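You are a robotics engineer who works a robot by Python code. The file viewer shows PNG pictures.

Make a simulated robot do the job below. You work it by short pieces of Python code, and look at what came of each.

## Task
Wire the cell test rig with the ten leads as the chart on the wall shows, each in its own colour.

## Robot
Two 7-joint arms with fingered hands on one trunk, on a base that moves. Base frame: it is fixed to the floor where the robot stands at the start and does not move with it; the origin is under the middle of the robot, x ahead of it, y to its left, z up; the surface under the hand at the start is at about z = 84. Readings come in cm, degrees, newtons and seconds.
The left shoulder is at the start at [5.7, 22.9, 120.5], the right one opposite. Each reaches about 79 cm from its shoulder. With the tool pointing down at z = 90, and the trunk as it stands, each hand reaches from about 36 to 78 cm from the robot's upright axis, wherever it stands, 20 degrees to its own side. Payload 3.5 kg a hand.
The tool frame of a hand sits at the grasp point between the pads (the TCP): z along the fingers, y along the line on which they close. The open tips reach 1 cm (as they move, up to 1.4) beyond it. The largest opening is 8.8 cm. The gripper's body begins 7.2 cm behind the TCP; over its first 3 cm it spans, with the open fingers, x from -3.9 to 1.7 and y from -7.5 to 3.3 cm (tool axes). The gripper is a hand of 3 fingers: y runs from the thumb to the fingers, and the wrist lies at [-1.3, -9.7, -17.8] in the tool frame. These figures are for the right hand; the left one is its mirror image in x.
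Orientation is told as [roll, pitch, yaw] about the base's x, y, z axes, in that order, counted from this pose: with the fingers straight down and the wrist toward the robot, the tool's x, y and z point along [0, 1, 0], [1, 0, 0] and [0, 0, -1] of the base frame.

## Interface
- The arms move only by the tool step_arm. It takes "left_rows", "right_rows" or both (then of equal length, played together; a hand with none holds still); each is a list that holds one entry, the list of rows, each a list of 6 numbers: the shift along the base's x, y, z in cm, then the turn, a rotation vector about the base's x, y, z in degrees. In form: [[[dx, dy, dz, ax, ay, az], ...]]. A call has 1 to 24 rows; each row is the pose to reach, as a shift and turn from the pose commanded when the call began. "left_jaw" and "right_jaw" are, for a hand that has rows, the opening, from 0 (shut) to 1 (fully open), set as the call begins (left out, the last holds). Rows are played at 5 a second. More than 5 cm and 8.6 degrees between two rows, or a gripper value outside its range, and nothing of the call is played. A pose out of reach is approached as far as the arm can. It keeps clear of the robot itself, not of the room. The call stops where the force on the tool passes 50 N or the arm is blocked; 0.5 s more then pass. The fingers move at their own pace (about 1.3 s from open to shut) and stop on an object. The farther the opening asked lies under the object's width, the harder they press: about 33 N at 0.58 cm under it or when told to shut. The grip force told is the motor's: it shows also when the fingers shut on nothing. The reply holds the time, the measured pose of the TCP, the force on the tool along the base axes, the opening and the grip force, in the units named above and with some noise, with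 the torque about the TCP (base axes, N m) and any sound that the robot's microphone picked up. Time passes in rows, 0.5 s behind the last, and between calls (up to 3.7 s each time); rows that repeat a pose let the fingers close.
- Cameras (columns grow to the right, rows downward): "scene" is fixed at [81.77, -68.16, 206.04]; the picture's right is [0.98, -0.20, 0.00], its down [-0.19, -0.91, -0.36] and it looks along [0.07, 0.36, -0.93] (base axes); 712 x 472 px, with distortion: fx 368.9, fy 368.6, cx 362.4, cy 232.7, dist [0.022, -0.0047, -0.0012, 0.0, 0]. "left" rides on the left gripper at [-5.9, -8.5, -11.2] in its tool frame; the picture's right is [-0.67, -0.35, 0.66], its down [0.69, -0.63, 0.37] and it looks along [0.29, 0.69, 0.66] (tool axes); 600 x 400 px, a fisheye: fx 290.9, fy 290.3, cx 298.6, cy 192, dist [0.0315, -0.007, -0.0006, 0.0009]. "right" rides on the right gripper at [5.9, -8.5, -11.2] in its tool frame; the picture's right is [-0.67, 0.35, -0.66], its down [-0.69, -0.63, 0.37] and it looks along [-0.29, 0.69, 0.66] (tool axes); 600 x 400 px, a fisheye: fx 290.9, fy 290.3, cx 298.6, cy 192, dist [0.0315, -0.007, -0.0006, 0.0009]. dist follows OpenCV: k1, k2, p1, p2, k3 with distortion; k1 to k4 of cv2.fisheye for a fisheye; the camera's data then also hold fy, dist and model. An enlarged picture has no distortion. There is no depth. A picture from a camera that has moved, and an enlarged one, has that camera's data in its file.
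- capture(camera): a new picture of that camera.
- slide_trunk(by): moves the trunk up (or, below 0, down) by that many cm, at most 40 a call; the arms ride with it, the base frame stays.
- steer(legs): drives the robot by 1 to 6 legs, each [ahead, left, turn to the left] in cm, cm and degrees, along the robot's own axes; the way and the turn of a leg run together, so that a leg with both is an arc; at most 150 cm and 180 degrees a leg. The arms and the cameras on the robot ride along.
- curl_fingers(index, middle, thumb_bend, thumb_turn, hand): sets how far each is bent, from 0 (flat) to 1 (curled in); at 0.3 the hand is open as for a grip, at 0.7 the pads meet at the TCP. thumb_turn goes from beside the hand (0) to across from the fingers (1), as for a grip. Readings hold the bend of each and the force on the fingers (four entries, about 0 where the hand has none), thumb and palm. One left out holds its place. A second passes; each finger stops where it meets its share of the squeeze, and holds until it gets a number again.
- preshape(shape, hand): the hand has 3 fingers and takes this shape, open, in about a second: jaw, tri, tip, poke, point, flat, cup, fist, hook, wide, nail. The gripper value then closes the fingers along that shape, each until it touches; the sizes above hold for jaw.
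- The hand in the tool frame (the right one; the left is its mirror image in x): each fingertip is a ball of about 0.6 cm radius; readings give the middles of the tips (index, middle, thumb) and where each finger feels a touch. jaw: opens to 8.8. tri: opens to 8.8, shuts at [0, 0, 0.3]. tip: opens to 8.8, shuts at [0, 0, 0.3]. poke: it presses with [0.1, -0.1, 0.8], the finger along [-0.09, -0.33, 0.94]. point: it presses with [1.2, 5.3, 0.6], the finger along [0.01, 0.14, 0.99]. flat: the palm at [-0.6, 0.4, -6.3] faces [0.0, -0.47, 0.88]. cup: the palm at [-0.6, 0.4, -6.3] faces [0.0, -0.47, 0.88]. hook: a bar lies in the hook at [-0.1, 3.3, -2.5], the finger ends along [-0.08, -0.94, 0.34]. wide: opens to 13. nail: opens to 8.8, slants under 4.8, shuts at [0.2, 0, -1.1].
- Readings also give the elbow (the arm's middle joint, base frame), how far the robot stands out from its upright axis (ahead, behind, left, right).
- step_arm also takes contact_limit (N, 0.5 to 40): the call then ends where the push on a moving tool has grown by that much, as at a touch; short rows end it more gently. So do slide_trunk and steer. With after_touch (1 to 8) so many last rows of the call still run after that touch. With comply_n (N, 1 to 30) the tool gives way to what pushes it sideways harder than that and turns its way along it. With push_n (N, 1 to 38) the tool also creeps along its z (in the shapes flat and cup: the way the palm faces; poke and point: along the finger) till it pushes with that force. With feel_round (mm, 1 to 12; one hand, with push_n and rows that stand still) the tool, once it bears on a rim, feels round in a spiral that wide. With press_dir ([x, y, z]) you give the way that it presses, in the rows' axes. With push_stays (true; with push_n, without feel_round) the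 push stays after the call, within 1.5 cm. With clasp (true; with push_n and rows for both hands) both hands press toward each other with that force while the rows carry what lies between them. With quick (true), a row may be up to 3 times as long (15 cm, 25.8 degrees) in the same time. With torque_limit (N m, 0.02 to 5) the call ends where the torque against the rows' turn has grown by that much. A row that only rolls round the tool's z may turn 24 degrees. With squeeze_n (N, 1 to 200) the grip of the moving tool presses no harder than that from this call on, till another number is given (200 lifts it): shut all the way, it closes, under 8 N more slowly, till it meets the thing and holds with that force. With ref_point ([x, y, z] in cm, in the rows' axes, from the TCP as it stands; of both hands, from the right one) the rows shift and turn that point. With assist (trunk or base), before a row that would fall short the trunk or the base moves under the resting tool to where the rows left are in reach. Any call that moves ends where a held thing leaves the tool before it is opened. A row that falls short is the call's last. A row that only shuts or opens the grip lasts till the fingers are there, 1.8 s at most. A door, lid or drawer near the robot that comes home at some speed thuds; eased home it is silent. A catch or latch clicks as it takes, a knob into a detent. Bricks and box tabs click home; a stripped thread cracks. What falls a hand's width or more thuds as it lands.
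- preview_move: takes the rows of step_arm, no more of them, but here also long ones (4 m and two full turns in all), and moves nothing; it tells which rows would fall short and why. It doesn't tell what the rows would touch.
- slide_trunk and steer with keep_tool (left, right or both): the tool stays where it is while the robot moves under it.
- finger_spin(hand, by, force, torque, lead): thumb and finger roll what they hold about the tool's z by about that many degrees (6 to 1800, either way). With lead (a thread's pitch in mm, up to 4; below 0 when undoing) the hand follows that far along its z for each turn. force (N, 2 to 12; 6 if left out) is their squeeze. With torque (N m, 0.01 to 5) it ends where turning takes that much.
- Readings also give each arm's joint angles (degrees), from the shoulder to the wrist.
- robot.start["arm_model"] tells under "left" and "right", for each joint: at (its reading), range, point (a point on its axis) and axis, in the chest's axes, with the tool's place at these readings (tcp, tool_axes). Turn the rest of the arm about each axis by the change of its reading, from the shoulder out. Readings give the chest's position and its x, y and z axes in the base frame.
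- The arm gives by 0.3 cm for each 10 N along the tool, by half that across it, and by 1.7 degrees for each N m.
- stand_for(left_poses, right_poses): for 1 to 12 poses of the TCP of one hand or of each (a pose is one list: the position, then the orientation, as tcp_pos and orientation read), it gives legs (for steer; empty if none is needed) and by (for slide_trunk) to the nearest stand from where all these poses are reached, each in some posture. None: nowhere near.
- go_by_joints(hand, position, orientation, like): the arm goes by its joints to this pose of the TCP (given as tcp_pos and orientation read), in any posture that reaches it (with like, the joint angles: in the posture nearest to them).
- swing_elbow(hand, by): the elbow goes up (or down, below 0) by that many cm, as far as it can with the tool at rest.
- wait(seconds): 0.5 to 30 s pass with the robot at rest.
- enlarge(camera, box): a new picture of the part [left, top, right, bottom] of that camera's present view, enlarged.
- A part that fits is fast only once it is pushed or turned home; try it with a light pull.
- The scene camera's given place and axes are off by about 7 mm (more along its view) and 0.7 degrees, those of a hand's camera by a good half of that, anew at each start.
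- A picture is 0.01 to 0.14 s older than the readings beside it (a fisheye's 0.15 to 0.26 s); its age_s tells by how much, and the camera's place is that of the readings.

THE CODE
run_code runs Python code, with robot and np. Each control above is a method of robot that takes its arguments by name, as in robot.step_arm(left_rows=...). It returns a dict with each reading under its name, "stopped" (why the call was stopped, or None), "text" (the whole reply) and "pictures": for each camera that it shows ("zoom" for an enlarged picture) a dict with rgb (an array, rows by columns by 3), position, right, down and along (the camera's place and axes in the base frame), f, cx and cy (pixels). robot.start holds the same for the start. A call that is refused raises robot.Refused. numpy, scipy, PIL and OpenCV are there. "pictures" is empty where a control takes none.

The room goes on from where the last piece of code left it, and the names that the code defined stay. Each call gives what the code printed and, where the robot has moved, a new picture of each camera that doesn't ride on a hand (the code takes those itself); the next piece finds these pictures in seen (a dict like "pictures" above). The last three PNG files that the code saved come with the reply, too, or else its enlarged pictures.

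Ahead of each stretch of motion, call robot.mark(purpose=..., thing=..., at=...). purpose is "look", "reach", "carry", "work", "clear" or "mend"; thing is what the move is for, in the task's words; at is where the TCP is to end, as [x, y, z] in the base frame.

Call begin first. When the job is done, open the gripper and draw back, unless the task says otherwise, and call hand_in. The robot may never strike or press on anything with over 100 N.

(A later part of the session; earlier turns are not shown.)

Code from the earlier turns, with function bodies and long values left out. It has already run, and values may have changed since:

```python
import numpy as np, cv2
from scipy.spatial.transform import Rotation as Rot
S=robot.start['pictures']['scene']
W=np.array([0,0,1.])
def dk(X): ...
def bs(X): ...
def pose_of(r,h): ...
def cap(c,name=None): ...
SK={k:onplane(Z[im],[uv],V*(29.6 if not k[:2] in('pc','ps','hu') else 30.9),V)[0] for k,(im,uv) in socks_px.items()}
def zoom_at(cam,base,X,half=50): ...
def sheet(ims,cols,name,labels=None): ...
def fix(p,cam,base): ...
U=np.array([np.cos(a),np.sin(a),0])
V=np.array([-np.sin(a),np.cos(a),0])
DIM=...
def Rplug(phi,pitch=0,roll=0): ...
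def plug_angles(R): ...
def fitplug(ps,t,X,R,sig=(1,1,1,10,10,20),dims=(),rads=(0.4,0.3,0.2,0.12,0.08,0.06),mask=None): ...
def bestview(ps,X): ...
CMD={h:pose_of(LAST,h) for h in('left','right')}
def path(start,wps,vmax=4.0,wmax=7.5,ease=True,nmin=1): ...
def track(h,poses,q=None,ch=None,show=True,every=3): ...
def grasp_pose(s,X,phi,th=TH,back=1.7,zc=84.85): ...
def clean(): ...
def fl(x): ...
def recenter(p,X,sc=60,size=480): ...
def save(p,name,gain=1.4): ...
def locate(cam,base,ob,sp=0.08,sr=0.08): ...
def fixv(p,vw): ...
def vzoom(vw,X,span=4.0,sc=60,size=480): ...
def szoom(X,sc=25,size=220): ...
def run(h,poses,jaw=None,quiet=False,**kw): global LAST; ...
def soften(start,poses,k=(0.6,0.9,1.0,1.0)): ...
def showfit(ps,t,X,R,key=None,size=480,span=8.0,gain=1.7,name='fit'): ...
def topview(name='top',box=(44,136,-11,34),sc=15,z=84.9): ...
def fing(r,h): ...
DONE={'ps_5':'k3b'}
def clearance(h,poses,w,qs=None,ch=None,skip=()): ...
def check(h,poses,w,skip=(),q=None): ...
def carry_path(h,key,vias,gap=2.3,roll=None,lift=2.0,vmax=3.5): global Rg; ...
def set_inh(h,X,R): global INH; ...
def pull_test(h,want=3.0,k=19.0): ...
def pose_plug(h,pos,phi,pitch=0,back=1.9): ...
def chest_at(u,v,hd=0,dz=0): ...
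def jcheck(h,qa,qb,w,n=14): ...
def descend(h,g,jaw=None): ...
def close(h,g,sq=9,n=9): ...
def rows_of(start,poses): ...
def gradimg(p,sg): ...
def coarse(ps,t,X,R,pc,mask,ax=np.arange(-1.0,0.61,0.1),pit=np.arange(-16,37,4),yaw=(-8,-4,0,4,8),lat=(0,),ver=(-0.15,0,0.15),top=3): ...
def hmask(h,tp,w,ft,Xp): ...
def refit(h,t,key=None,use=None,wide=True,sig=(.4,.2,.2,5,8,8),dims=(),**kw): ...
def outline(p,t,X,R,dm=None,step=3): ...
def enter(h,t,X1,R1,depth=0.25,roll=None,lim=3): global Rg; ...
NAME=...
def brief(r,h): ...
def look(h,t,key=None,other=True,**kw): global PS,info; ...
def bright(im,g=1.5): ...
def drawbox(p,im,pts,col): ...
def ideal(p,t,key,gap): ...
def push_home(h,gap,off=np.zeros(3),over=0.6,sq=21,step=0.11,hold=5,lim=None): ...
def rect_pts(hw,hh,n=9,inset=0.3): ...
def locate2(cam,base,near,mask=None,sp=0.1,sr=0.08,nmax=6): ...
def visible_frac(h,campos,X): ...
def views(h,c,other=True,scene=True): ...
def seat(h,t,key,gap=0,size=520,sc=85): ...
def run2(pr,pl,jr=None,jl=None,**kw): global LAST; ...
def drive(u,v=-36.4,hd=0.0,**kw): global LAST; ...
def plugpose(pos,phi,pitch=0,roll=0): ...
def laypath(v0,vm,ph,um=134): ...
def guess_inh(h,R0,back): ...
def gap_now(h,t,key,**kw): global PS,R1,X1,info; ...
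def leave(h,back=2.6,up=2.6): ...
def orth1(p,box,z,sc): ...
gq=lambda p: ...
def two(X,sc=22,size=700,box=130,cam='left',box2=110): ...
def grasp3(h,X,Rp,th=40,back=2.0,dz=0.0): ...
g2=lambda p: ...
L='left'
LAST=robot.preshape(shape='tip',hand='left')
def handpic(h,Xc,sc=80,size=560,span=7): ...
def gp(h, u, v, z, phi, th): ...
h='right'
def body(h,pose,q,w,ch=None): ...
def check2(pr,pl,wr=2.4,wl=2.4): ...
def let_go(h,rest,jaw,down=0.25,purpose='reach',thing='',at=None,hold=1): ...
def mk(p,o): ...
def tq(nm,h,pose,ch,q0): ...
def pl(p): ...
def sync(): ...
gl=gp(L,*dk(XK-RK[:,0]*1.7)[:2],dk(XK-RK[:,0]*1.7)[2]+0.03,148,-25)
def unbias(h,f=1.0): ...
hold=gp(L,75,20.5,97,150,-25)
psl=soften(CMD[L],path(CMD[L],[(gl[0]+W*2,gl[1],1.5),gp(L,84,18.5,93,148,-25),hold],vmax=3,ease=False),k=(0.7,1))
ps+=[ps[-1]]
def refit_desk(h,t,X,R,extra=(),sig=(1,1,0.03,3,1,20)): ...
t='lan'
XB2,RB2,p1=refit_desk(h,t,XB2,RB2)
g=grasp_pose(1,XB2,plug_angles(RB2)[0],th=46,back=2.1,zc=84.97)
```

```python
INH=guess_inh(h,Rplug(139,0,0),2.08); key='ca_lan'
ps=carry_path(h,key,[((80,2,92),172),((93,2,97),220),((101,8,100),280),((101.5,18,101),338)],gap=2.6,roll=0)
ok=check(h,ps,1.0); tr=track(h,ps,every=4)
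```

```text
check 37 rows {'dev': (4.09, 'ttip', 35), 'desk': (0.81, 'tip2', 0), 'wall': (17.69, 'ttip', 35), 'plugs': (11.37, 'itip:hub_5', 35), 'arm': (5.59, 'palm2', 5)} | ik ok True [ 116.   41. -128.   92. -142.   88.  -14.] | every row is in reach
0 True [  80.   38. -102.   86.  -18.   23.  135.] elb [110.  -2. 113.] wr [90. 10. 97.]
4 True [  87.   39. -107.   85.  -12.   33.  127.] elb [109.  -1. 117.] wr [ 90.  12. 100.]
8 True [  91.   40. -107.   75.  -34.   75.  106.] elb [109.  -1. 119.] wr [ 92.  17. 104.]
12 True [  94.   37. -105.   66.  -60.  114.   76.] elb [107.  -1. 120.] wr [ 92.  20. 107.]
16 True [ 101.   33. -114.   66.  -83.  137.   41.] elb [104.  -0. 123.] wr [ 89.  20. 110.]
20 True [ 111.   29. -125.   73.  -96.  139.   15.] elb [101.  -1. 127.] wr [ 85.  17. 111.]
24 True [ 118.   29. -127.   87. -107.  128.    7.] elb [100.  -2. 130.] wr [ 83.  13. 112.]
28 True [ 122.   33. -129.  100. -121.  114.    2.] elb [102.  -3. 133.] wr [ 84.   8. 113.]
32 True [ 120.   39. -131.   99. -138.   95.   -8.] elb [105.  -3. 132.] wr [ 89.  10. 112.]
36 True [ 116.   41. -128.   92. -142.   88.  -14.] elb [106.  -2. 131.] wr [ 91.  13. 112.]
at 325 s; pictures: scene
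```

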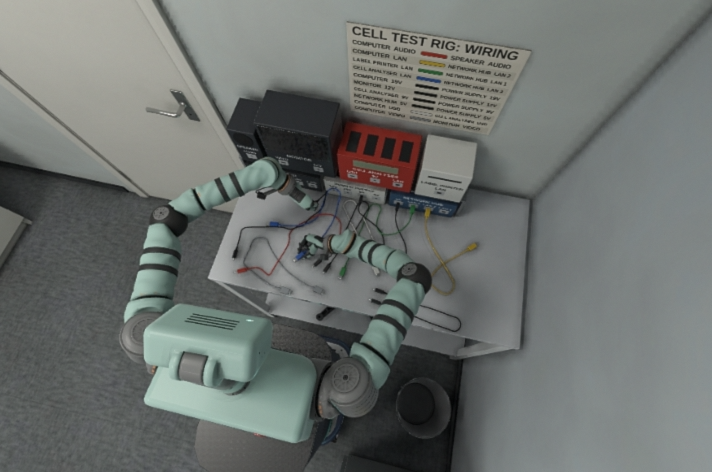

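```python
robot.mark(purpose='carry',thing='blue lead to CELL ANALYSER LAN',at=fl(ps[-1][0]))
r=run(h,ps); fing(r,h)
X1,R1=look(h,t,key)
```

```text
t 330.3 right tcp [95.83  5.01 99.05] ang [-111.9    6.1   -0.2] F [ 0.2 -0.6 -0.1] w 0.78 gf 9.9 q [109, 29, -124, 70, -85, 138, 26] {}
t 334.5 right tcp [100.8   26.5  100.98] ang [-1.8  5.8 -0.2] F [ 0.9 -0.5  0.1] w 0.83 gf 9.8 q [121, 36, -136, 93, -134, 81, -9] {}
   tips [[0.16, 1.05, 0.41], [-0.74, -0.14, -4.89], [0.13, -1.17, 0.32]] ff [10.1, 0.0, 0.0, 0.0, 10.2, 0.1] touch [[0.18, 0.69, 0.36], None, [0.12, -0.75, 0.37]] bend [0.66, 1.0, 0.66, 1.0]
  cams {'right': (177, 1.0, np.float64(0.29)), 'left': (36, 0.4, np.float64(0.27))}
  cand 0.87 [-0.07 -2.73  0.36] [ 1.7  9.8 -1.7] q 0.59 pinch [-1.88 -0.06 -0.01] 
  cand 0.79 [-0.07 -2.73  0.37] [ 1.7 10.  -1.7] q 0.58 pinch [-1.88 -0.06 -0.01] 
  cand 0.69 [-0.06 -2.73  0.36] [ 1.6  9.8 -1.7] q 0.59 pinch [-1.88 -0.06 -0.01]
at 335 s; pictures: scene, fit.png
```

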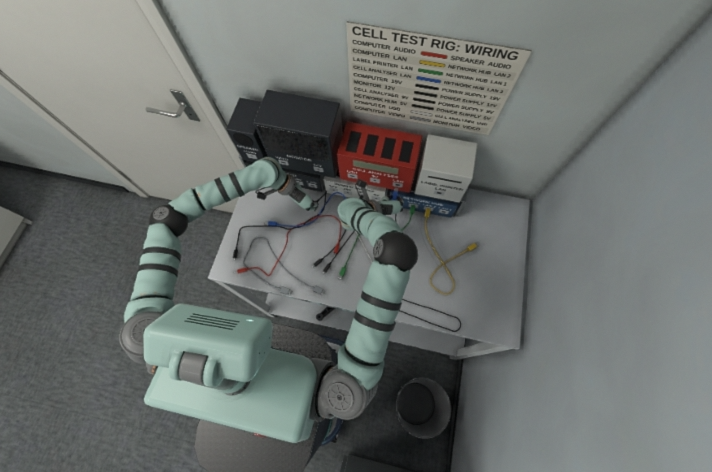

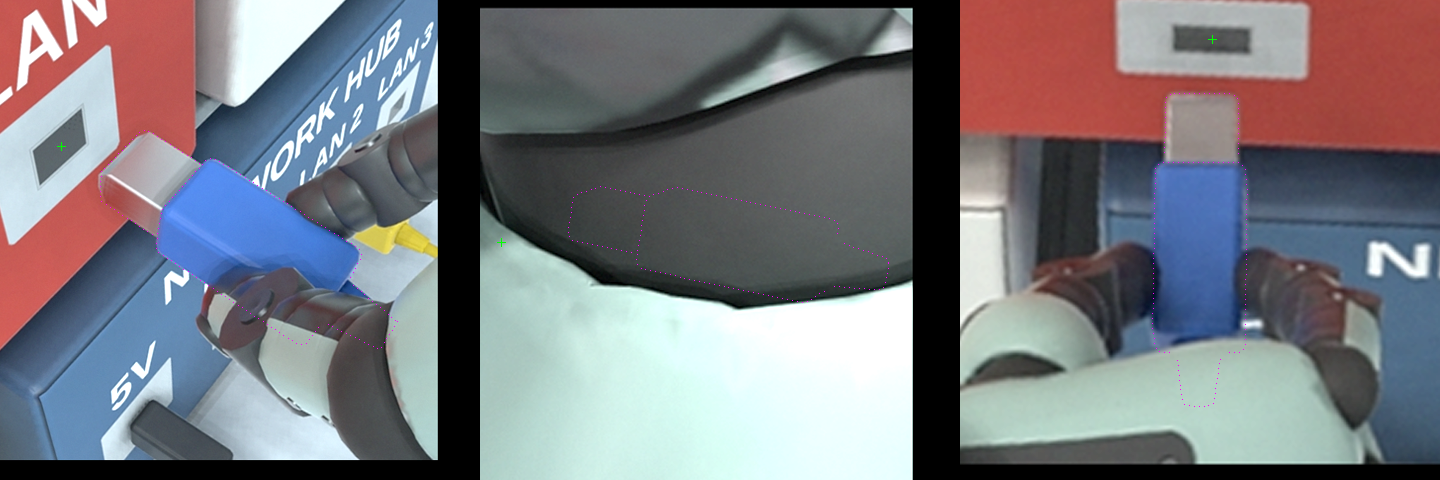

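```python
set_inh(h,X1,R1); X1,R1=refit(h,t,key,use=[0,2],pit=(-4,0,4),top=2)
r=enter(h,t,X1,R1)
gp_=gap_now(h,t,key); print(gp_)
```

```text
cand 0.86 [-0.08 -2.76  0.38] [ 0.8  8.6 -0.6] q 0.8 pinch [-1.86 -0.1  -0.08] 
  cand 0.32 [-0.08 -2.76  0.39] [ 0.9  8.7 -0.4] q 0.8 pinch [-1.86 -0.1  -0.08] 
t 337.4 right tcp [100.68  27.97 100.93] ang [-2.5 -2.7  0.4] F [-0.5 -2.4  1. ] w 0.83 gf 10.1 q [117, 37, -130, 83, -127, 82, -26] {}
  !! stopped/off stopped in row 11 (right hand): the force on the tool changed by as much as was asked; the commanded pose now lies on the row's line, as far along as the tool got 0.32 0.3
   tips [[0.13, 0.9, 0.3], [-0.74, -0.14, -4.89], [0.22, -1.21, 0.31]] ff [10.4, 0.1, 0.0, 0.0, 10.2, 0.0] touch [[0.22, 0.68, 0.27], None, [0.25, -0.85, 0.24]] bend [0.66, 1.0, 0.66, 1.0]
  cams {'right': (166, 1.0, np.float64(0.27))}
  cand 0.65 [ 0.17 -1.22 -0.03] [-3.3  1.4  0.5] q 0.67 pinch [-1.92  0.27  0.11] 
  cand 0.53 [ 0.16 -1.22 -0.01] [-3.1  1.7  0.7] q 0.66 pinch [-1.91  0.27  0.11] 
  tip offset [0.24 0.05 0.  ]
1.2171559975147548
at 338 s; pictures: scene, fit.png
```

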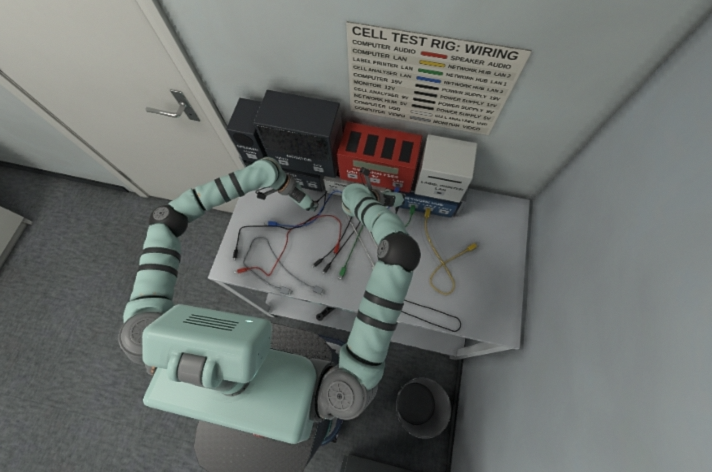

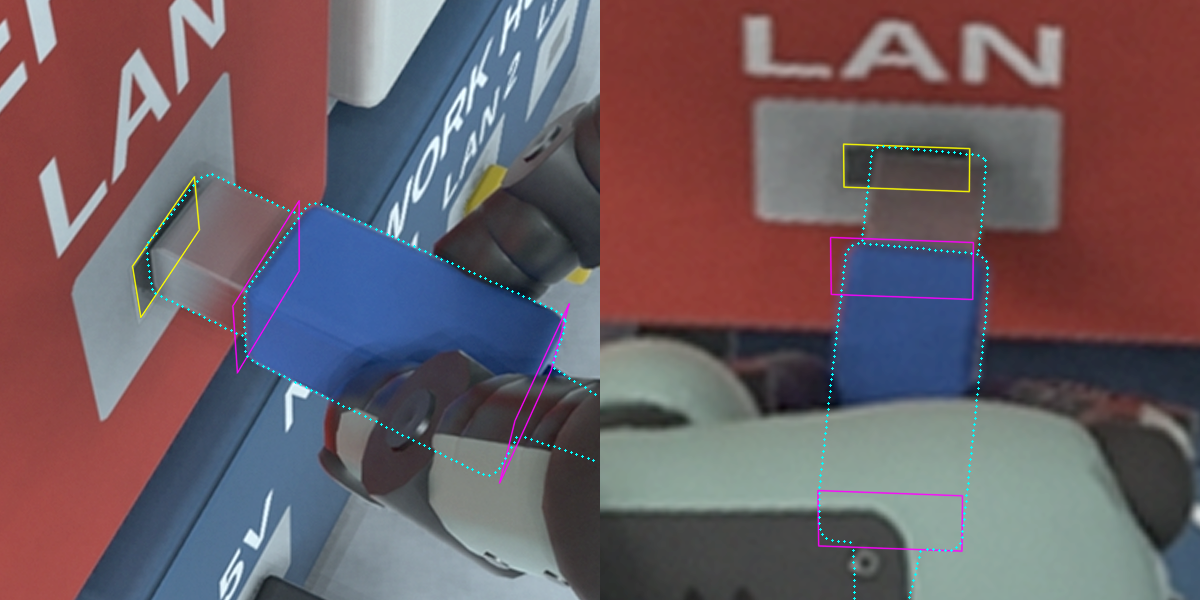

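```python
def nudge(h,t,key,X1,R1,rot=0.6,depth=0.25,lim=3,back=0.16,off=None):
    c=CMD[h]; tip=X1+R1[:,0]*DIM[t][3]; e=dk(tip-SK[key]) if off is None else np.array(off,float); a=plug_angles(R1)
    Rc=Rot.from_rotvec(rot*(Rot.from_matrix(Rplug(0,0,a[2] if t in('dc','aud') else 0)@R1.T).as_rotvec())).as_matrix()
    F=dk(LAST[h+'_wrist_force']); ds=-bs([e[0],0,e[2]])
    def P(f,dv): 
        Rf=Rot.from_rotvec(f*Rot.from_matrix(Rc).as_rotvec()).as_matrix(); return (tip+Rf@(c[0]-tip)+ds*f+V*dv,Rf@c[1])
    ps=[P(0.1,-back*0.7),P(0.55,-back),P(1,-back),P(1,-back)]+[P(1,x) for x in np.arange(-back+0.1,depth+0.01,0.1)]+[P(1,depth)]*3
    robot.mark(purpose='work',thing='plug into '+NAME[key],at=fl(ps[-1][0]))
    run(h,ps[:3],quiet=True); r=run(h,ps[3:],contact_limit=lim); fing(r,h); return r
r=nudge(h,t,key,X1,R1,off=(0.22,0,0))
set_inh2=None
gp_=gap_now(h,t,key); print(gp_)
```

```text
t 340.4 right tcp [100.68  28.24 100.99] ang [-0.7 -3.8  0.2] F [ 0.  -2.2 -0.5] w 0.83 gf 9.9 q [117, 38, -130, 82, -127, 81, -28] {}
   tips [[0.2, 1.01, 0.43], [-0.74, -0.14, -4.89], [0.22, -1.18, 0.3]] ff [10.6, 0.0, 0.0, 0.0, 10.2, 0.0] touch [[0.2, 0.76, 0.32], None, [0.15, -0.76, 0.31]] bend [0.66, 1.0, 0.66, 1.0]
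  cams {'right': (156, 0.9, np.float64(0.29))}
  cand 0.68 [-0.04 -1.11 -0.  ] [-3.8 -6.6 -0.6] q 0.58 pinch [-1.71  0.09 -0.14] 
  cand 0.56 [-0.05 -1.11  0.01] [-3.6 -6.3  0.1] q 0.6 pinch [-1.71  0.09 -0.14] 
  tip offset [ 0.03  0.15 -0.13]
1.1094075053310026
at 340 s; pictures: scene, fit.png
```

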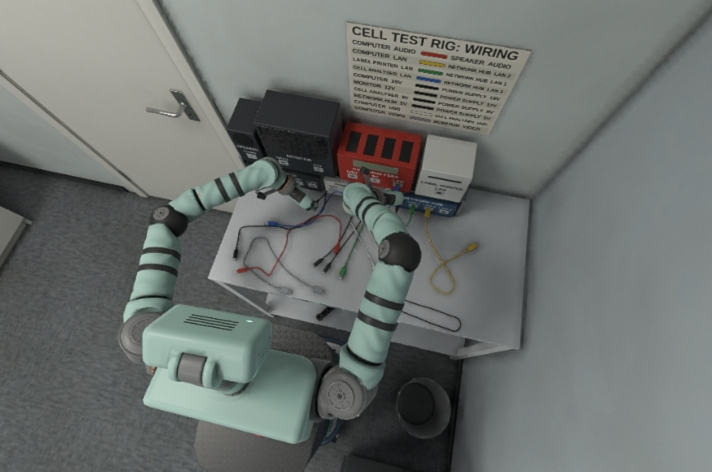

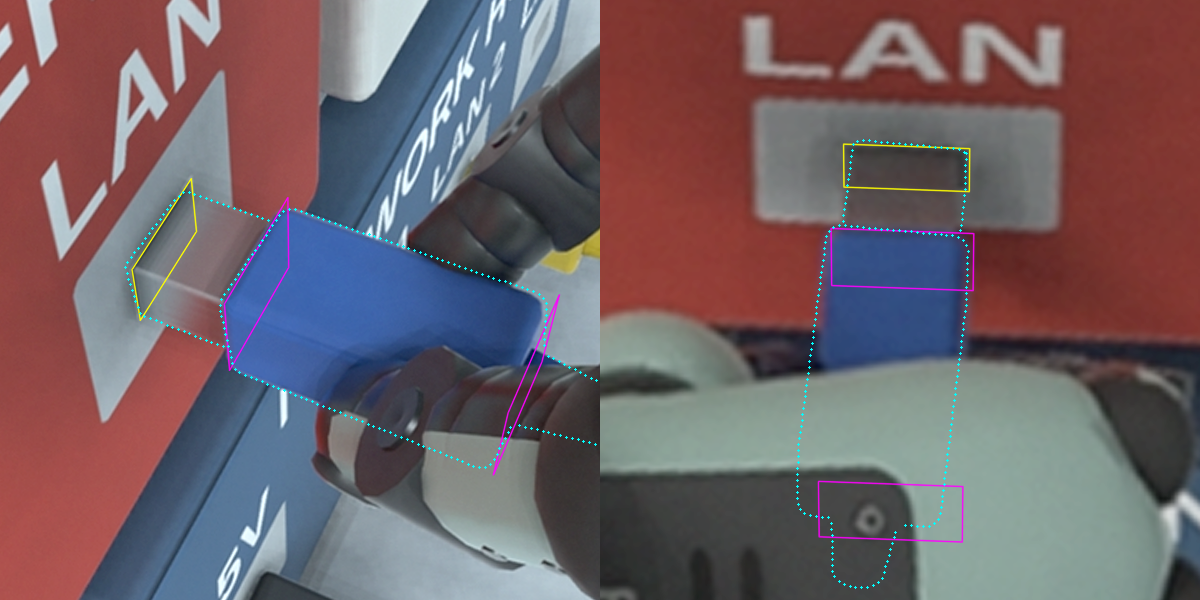

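```python
robot.mark(purpose='work',thing='blue lead into CELL ANALYSER LAN',at=fl(CMD[h][0]+V*1.1))
r=push_home(h,1.08,off=U*0.05,sq=22); seat(h,t,key)
```

```text
t 345.1 right tcp [100.85  29.47 100.99] ang [-0.8 -3.8  0.1] F [  0.8 -12.    0.8] w 0.72 gf 21.6 q [116, 36, -130, 77, -125, 80, -32] {'heard': 'snap'}
   tips [[-0.05, 1.05, 0.23], [-0.74, -0.14, -4.89], [-0.2, -1.18, 0.23]] ff [22.0, 0.0, 0.0, 0.0, 22.6, 0.0] touch [[0.02, 0.67, 0.25], None, [-0.14, -0.68, 0.21]] bend [0.66, 1.0, 0.66, 1.0]
   mean [  0.15 -11.74   0.62]
  cam 135 0.94 [ 0.03 -0.18  0.13 -0.01  0.05  0.02]
at 345 s; pictures: scene, fit.png
```

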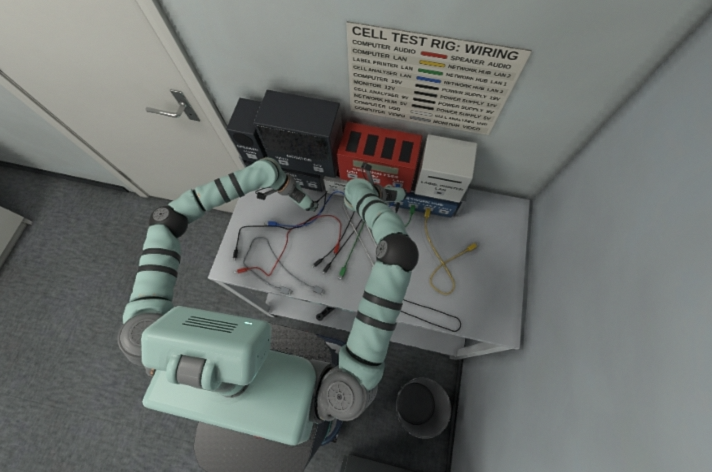

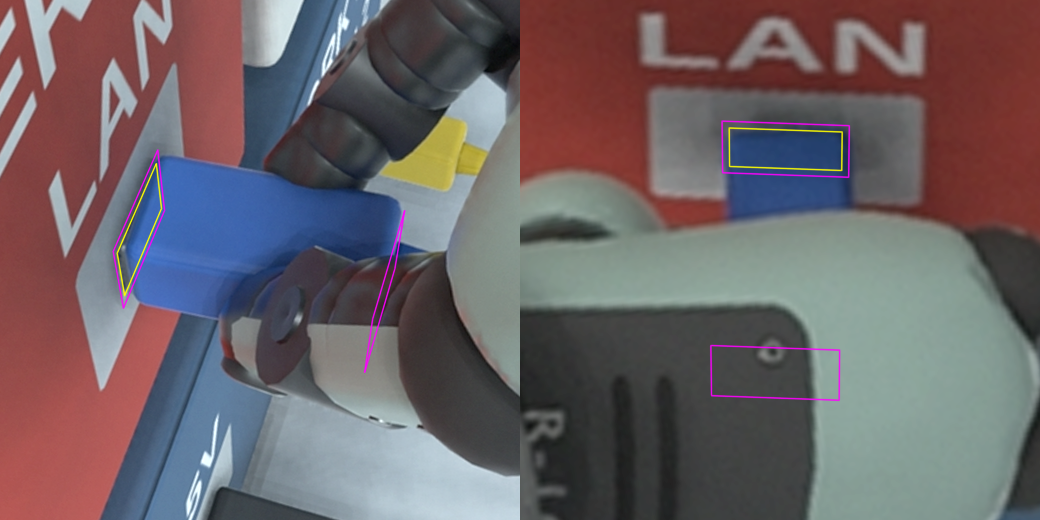

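```python
r=pull_test(h,want=3,k=17); seat(h,t,key)
print(r.get('heard'))
```

```text
t 346.4 right tcp [100.61  29.22 100.88] ang [-0.6 -3.7  0.2] F [-1.5  3.2  0.1] w 0.73 gf 22.1 q [117, 37, -130, 80, -126, 81, -30] {}
   pull 0.87 [-0.59  2.46  0.58]
  cam 83 0.78 [-0.1   0.08  0.52 -0.04 -0.08  0.01]
None
at 346 s; pictures: scene, fit.png
```

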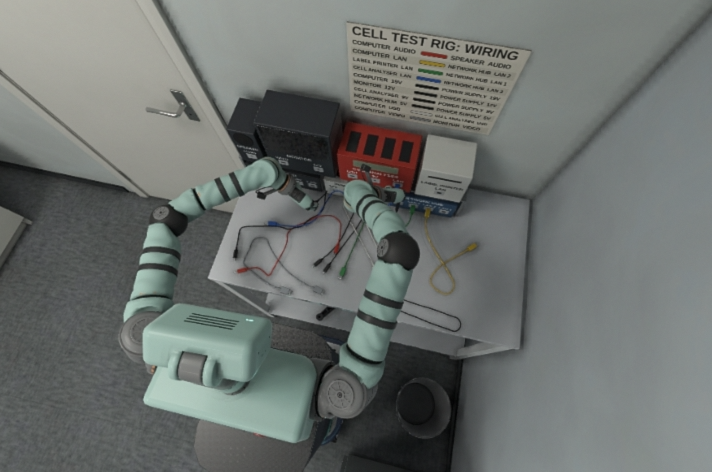

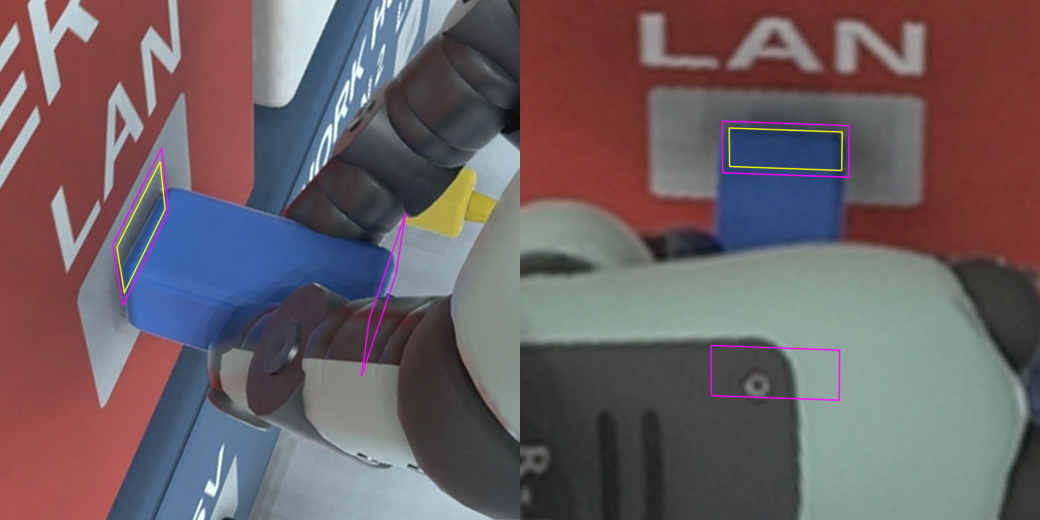

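```python
DONE['ca_lan']='b2'
ps=leave(h); wp=[pose_plug(h,(104,16,107),-35),pose_plug(h,(108,5,105),-100),pose_plug(h,(106,-4,102),-165)]
ps2=soften(CMD[h],ps+path(ps[-1],wp,vmax=4,ease=False),k=(0.7,1.0))
if check(h,ps2,2.8,skip=('ca_lan',)):
    robot.mark(purpose='clear',thing='blue plug in CELL ANALYSER LAN',at=fl(ps2[-1][0]))
    r=run(h,ps2,jaw=2.7)
    T=topview('top',(55,115,-10,34),sc=20)
    save(cv2.resize(cap('left')['rgb'],None,fx=1.6,fy=1.6,interpolation=cv2.INTER_CUBIC),'left'); clean()
```

```text
check 28 rows {'dev': (1.58, 'ttip', 1), 'desk': (16.74, 'tip2', 0), 'wall': (15.18, 'ttip', 1), 'plugs': (11.4, 'itip:hub_5', 0), 'arm': (12.74, 'wrist', 0)} | ik ok True [ 91.  77. -98.  94. -69. 114.  76.] | every row is in reach
t 350.5 right tcp [105.03   9.27 106.45] ang [-67.5  -0.1   0.3] F [-1.  -0.5  0.1] w 2.85 gf 0.0 q [127, 41, -132, 93, -105, 127, -4] {}
t 354.3 right tcp [105.48  -2.   102.14] ang [-164.8    0.2    0.6] F [-0.2  0.5  0.6] w 2.85 gf 0.0 q [102, 75, -114, 95, -62, 109, 73] {}
at 354 s; pictures: scene, top.png, left.png
```

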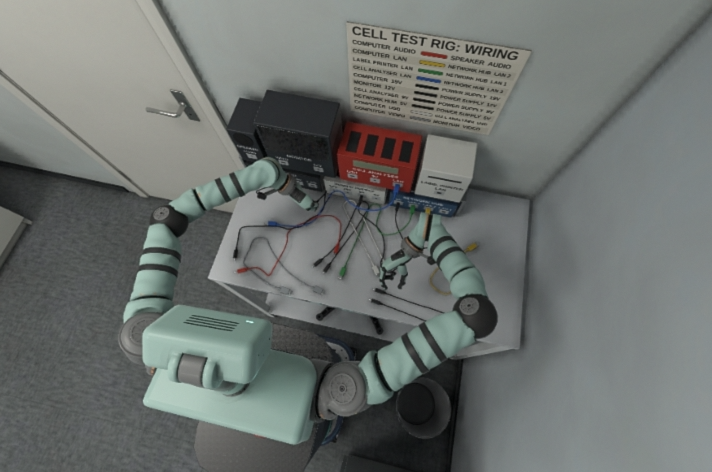

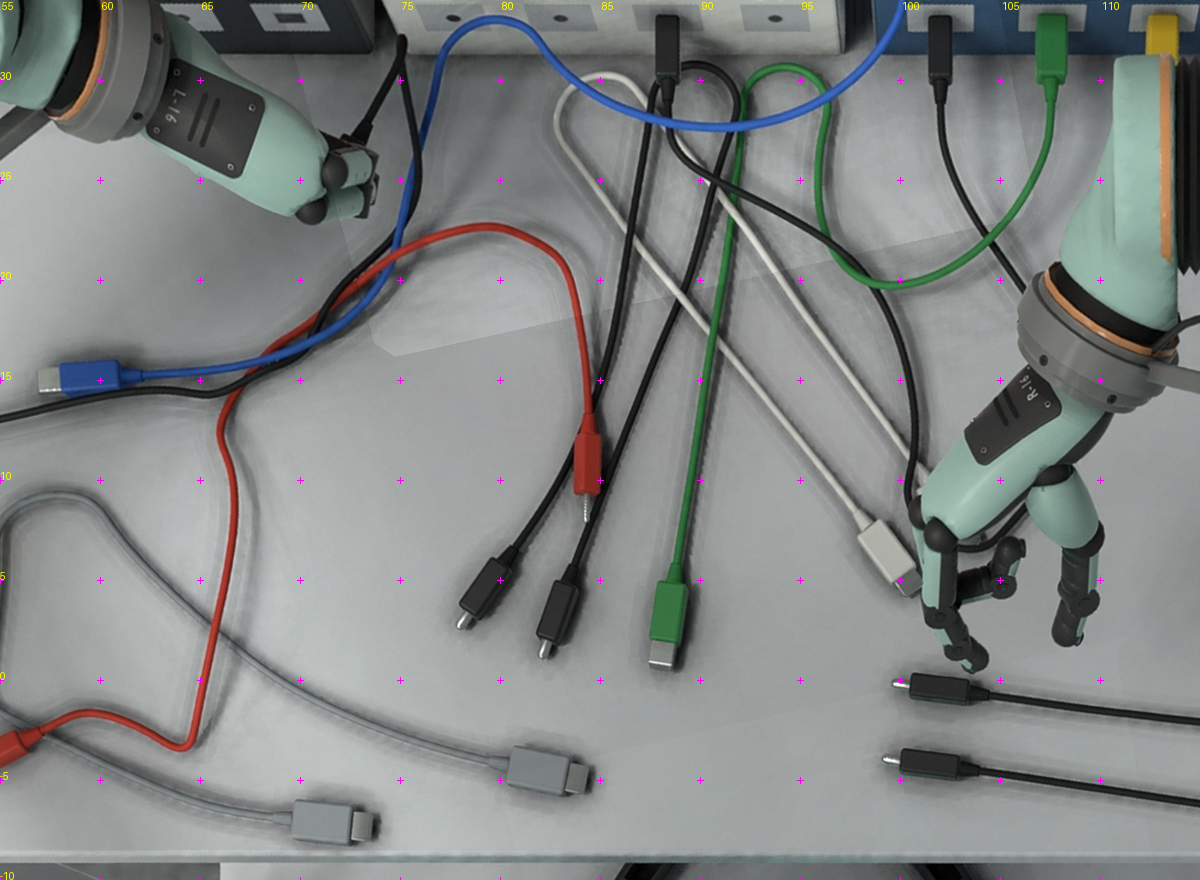

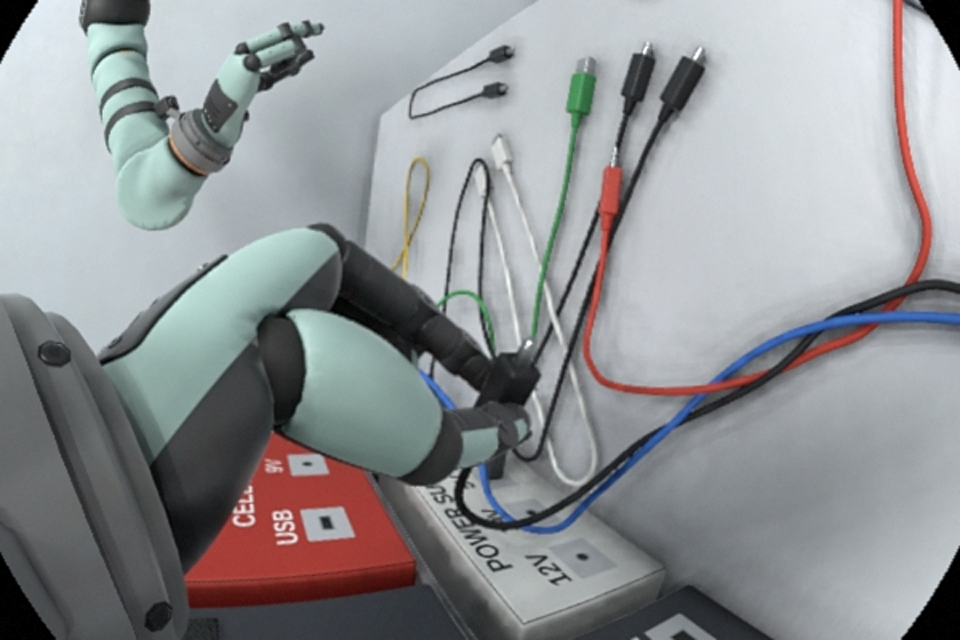

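```python
wp=[gp(L,83,21,95,152,-25),gp(L,89,18,90,160,-25),gp(L,88.3,12.5,86.3,165,-25)+(2,),gp(L,88,11.8,85.2,165,-25)+(1.2,)]
psl=soften(CMD[L],path(CMD[L],wp,vmax=2.8),k=(0.7,1))
if check(L,psl,1.0):
    robot.mark(purpose='carry',thing='black lead (short end, set down beside the red leg)',at=fl(psl[-1][0]))
    r=run(L,psl); fing(r,L); print(unbias(L,0.7))
    X=bs([85,14,85]); b=cap(L); vl=locate(L,b,[]); br=cap('right'); vr=locate('right',br,[])
    sheet([gq(recenter(fixv(zoom_at(L,b,X,190),vl),X,40,700)),gq(recenter(fix(zoom_at('scene',S,bs([82,19,85]),80),'scene',S),bs([82,19,85]),30,700))],2,'fit'); clean()
```

```text
check 12 rows {'dev': (6.61, 'wrist', 1), 'desk': (1.23, 'idip', 11), 'wall': (20.21, 'wrist', 1), 'plugs': (6.9, 'ttip:ps_5', 5), 'arm': (16.91, 'palm1', 8)} | ik ok True [ 68.  21. -72.  82.  81. -47. -31.] | every row is in reach
t 357.8 left tcp [88.09 11.6  85.38] ang [164.6 -64.7   0.2] F [-0.1  0.   0.1] w 0.95 gf 7.0 q [88, 24, -99, 82, 90, -22, -28] {}
   tips [[-0.07, 0.91, 0.32], [0.72, -0.19, -4.95], [-0.03, -0.98, 0.2]] ff [5.5, 0.0, 0.0, 0.1, 5.5, 0.0] touch [[-0.11, 0.71, 0.31], None, [-0.05, -0.5, 0.23]] bend [0.66, 1.0, 0.67, 1.0]
[ 0.12 -0.08 -0.07]
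at 358 s; pictures: scene, fit.png
```

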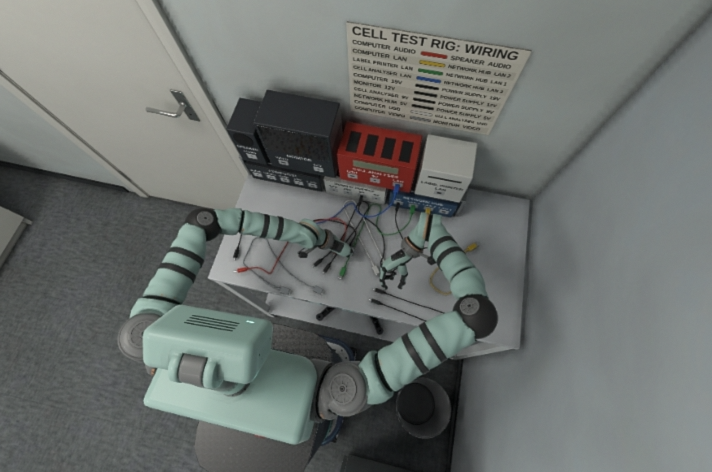

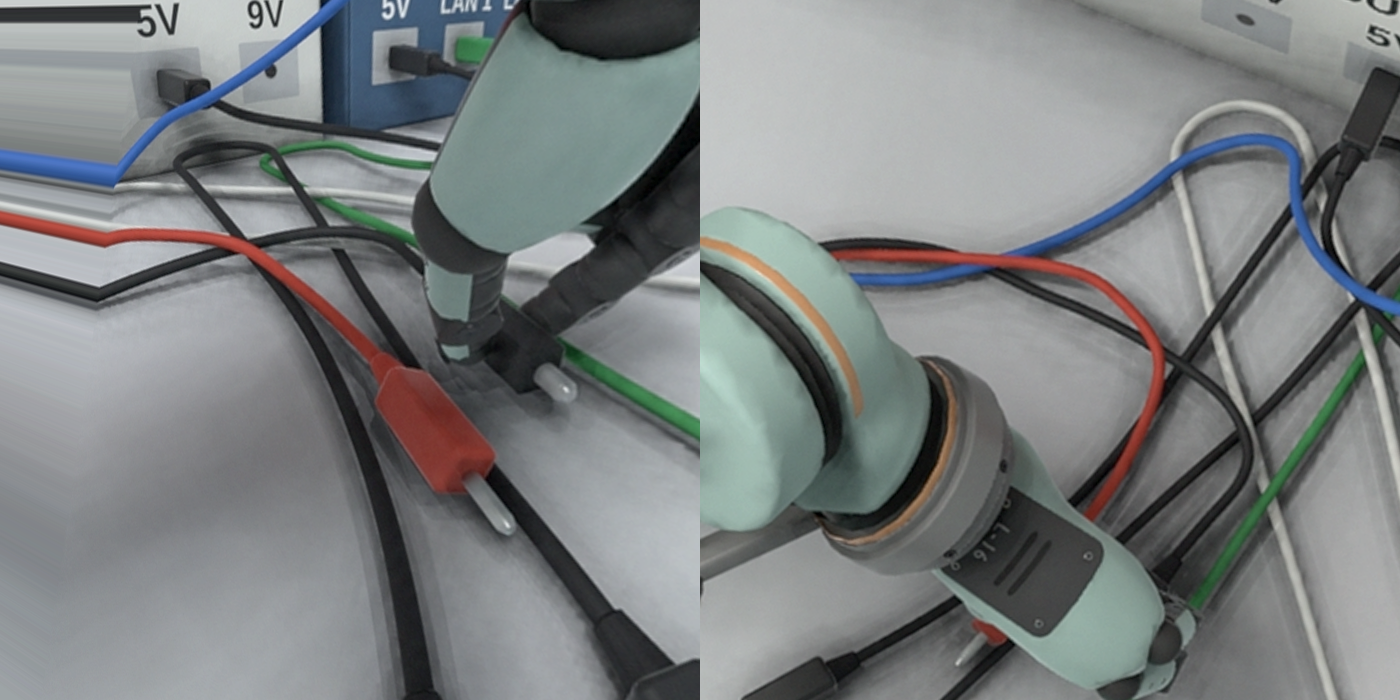

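```python
t='aud'; Xc=bs([84.4,11,85]); vl=locate2(L,b,SK['ps_5'],hmask(L,CMD[L],1.0,np.array(LAST['left_fingertips']),SK['ps_5'])); print(vl['n'],vl['x'])
ql=vzoom(vl,Xc,span=9,sc=60,size=560); qs=recenter(bestview(T,Xc),Xc,60,560); best=[]
for ro in(-30,0,30):
    Xf,Rf,dm,qq=fitplug([qs,ql],t,bs([84.35,9.3,84.95]),Rplug(180,-3,ro),sig=(1,1,1,15,15,15))
    print(ro,dk(Xf),plug_angles(Rf).round(1),round(qq,2)); best.append((qq,Xf,Rf))
qq,X0,R0=max(best,key=lambda b:b[0]); showfit([qs,ql],t,X0,R0,size=600)
box=(80,90,7,21); sheet([orth1(bestview(T,Xc),box,84.7,50),orth1(fixv(zoom_at(L,b,bs([85,14,85]),150),vl),box,84.7,50)],2,'weave'); clean()
```

```text
50 [ 0.15 -0.15  0.15  0.08  0.03 -0.02]
-30 [84.38  9.24 85.04] [178.8  -4.5 -36.7] 0.39
0 [84.37  9.27 85.02] [179.   -3.7  20.2] 0.42
30 [84.37  9.26 85.03] [178.9  -3.7  22.2] 0.44
at 358 s; pictures: fit.png, weave.png
```

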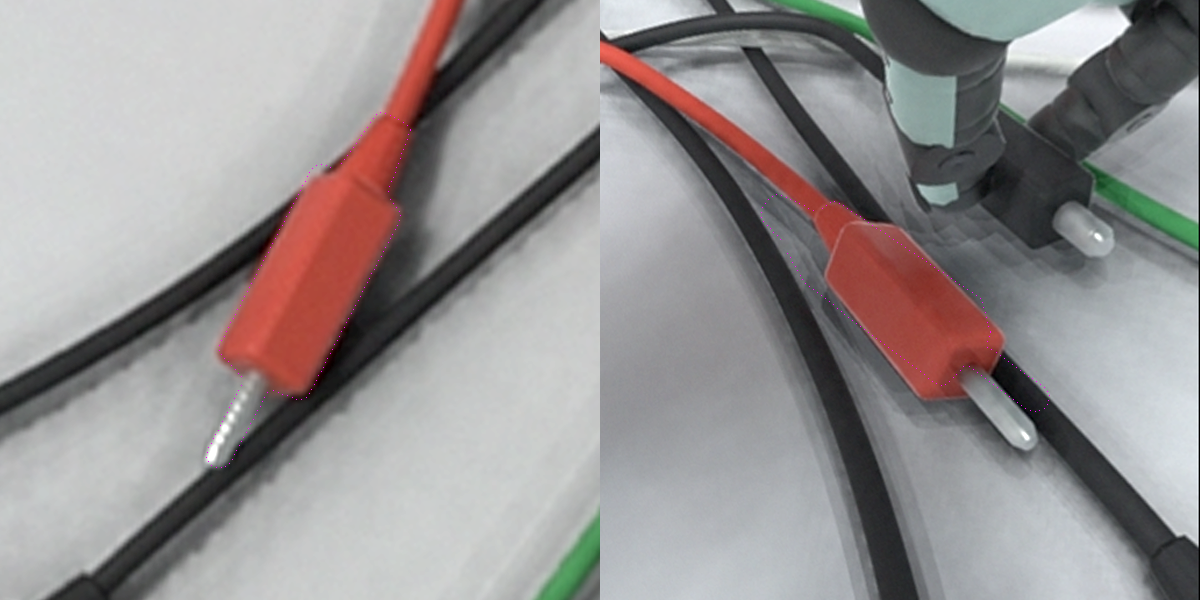

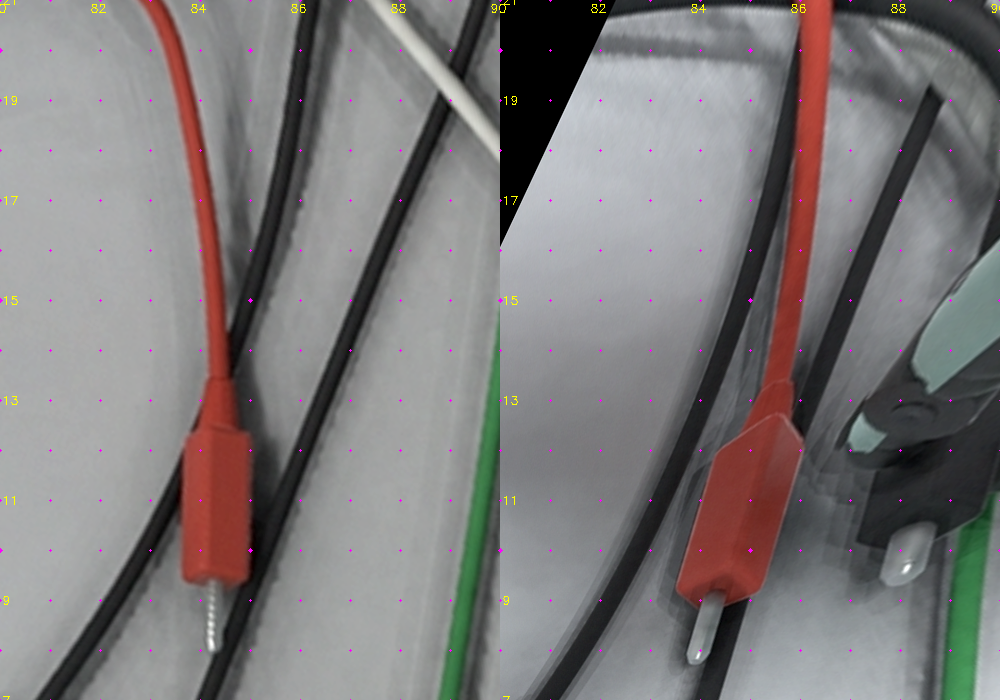

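```python
br=cap('right'); vr=locate('right',br,[]); qr=vzoom(vr,Xc,span=10,sc=60,size=560); qs=szoom(Xc,60,560); best=[]
def mk(p,o):
    if p is qs: return o[:,0]==1
    return np.ones(len(o),bool)
for ro in(-30,30):
    Xf,Rf,dm,qq=fitplug([qs,ql,qr],t,bs([84.2,9.2,84.95]),Rplug(167,-3,ro),sig=(1,1,0.3,15,15,15),mask=mk)
    print(ro,dk(Xf),plug_angles(Rf).round(1),round(qq,2)); best.append((qq,Xf,Rf))
qq,X0,R0=max(best,key=lambda b:b[0]); showfit([qs,ql,qr],t,X0,R0,size=560,span=10)
```

```text
-30 [84.12  8.99 84.91] [164.5  -1.6 -17.7] 0.38
30 [84.12  8.98 84.92] [164.5  -1.6  66.1] 0.4
at 358 s; pictures: fit.png
```

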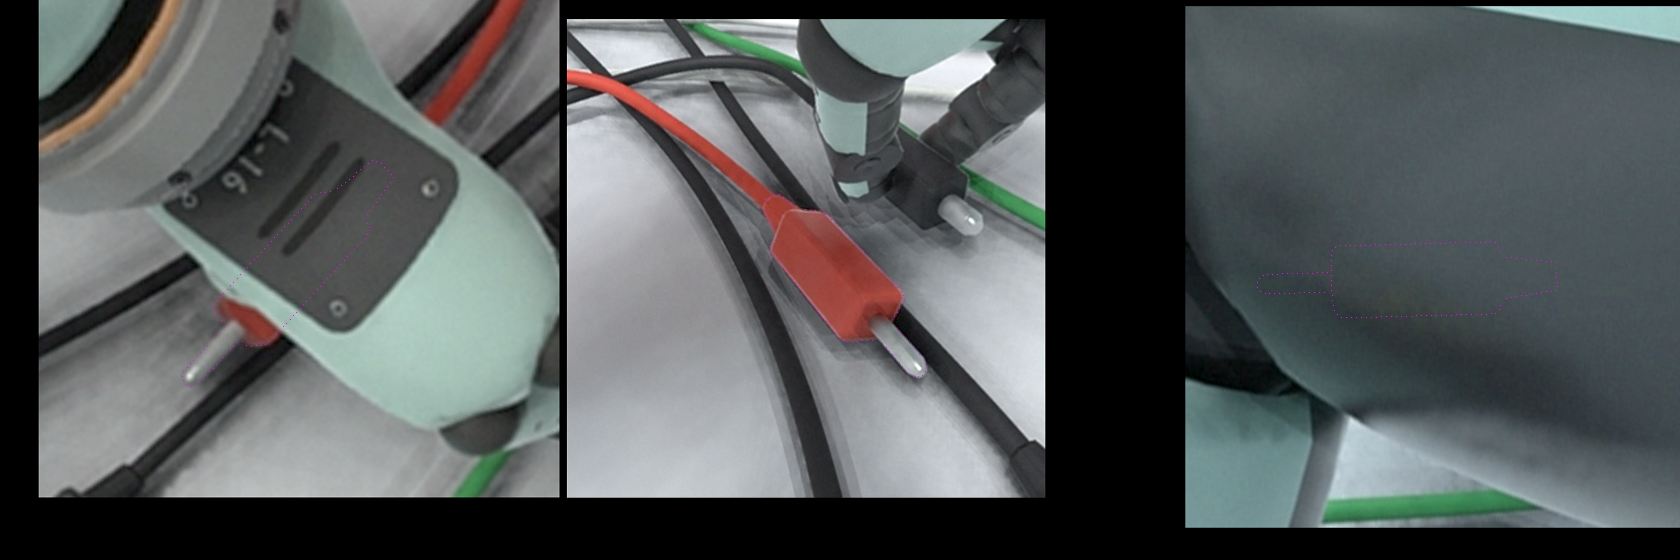

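```python
X=bs([85.5,17,85.3]); ps_=fix(zoom_at('scene',S,X),'scene',S); pl_=fixv(zoom_at(L,b,bs([85,16,85]),150),vl)
box=(82,89,12,22); sheet([orth1(ps_,box,85.3,80),orth1(pl_,box,85.3,80)],2,'weave'); clean(); print(dk(vl['pos']))
```

```text
[77.33  3.93 93.16]
at 358 s; pictures: weave.png
```

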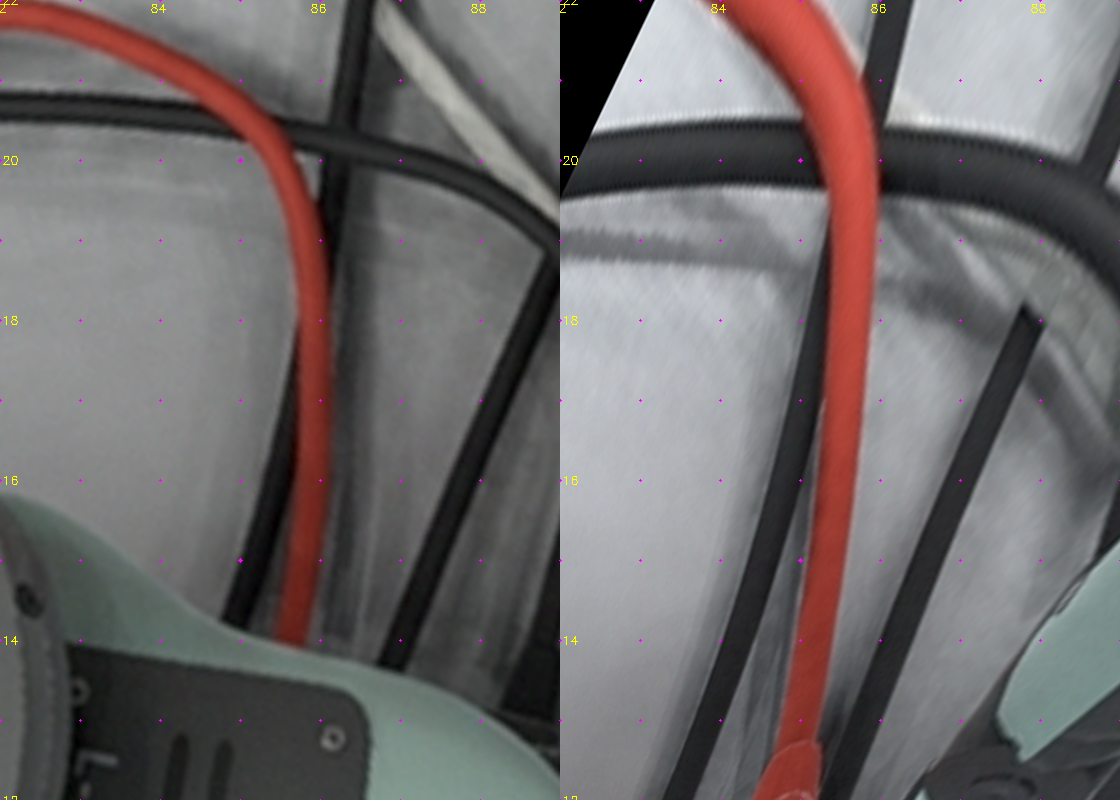

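```python
c=CMD[L]; Xp=dk(X0-R0[:,0]*2.15); gl=gp(L,Xp[0],Xp[1],85.05,164.5,-20)
d=(c[0]-W*0.2,c[1])
psl=[d,d,(d[0]+W*0.4,d[1])]; psl+=path(psl[-1],[(d[0]+W*2.2,d[1],1.5),(gl[0]+W*2.3,gl[1],1.5),(gl[0]+W*0.5,gl[1],2)],ease=False)+[(gl[0]+W*0.12,gl[1]),gl,gl]
if check(L,psl,1.8):
    robot.mark(purpose='reach',thing='red lead (lower plug)',at=fl(gl[0]))
    r=run(L,psl,jaw=1.75); fing(r,L); print(unbias(L,0.7))
    handpic(L,X0-R0[:,0]*2.15,sc=60,span=9)
```

```text
check 11 rows {'dev': (17.67, 'flange', 5), 'desk': (0.98, 'idip', 0), 'wall': (31.27, 'flange', 5), 'plugs': (13.84, 'ttip:ps_5', 3), 'arm': (16.54, 'palm1', 3)} | ik ok True [ 76.  28. -83.  85.  95. -39. -34.] | every row is in reach
t 360.1 left tcp [84.69 10.94 85.2 ] ang [164.3 -59.8   0.2] F [-0.1  0.9 -1. ] w 1.76 gf 0.1 q [86, 29, -96, 86, 102, -27, -38] {}
   tips [[-0.14, 1.48, 0.27], [0.72, -0.4, -3.99], [-0.01, -1.46, 0.24]] ff [0.0, 0.1, 0.0, 0.1, 0.1, 0.0] touch None bend [0.62, 0.93, 0.63, 1.0]
[ 0.02 -0.02 -0.11]
at 360 s; pictures: scene, fit.png
```

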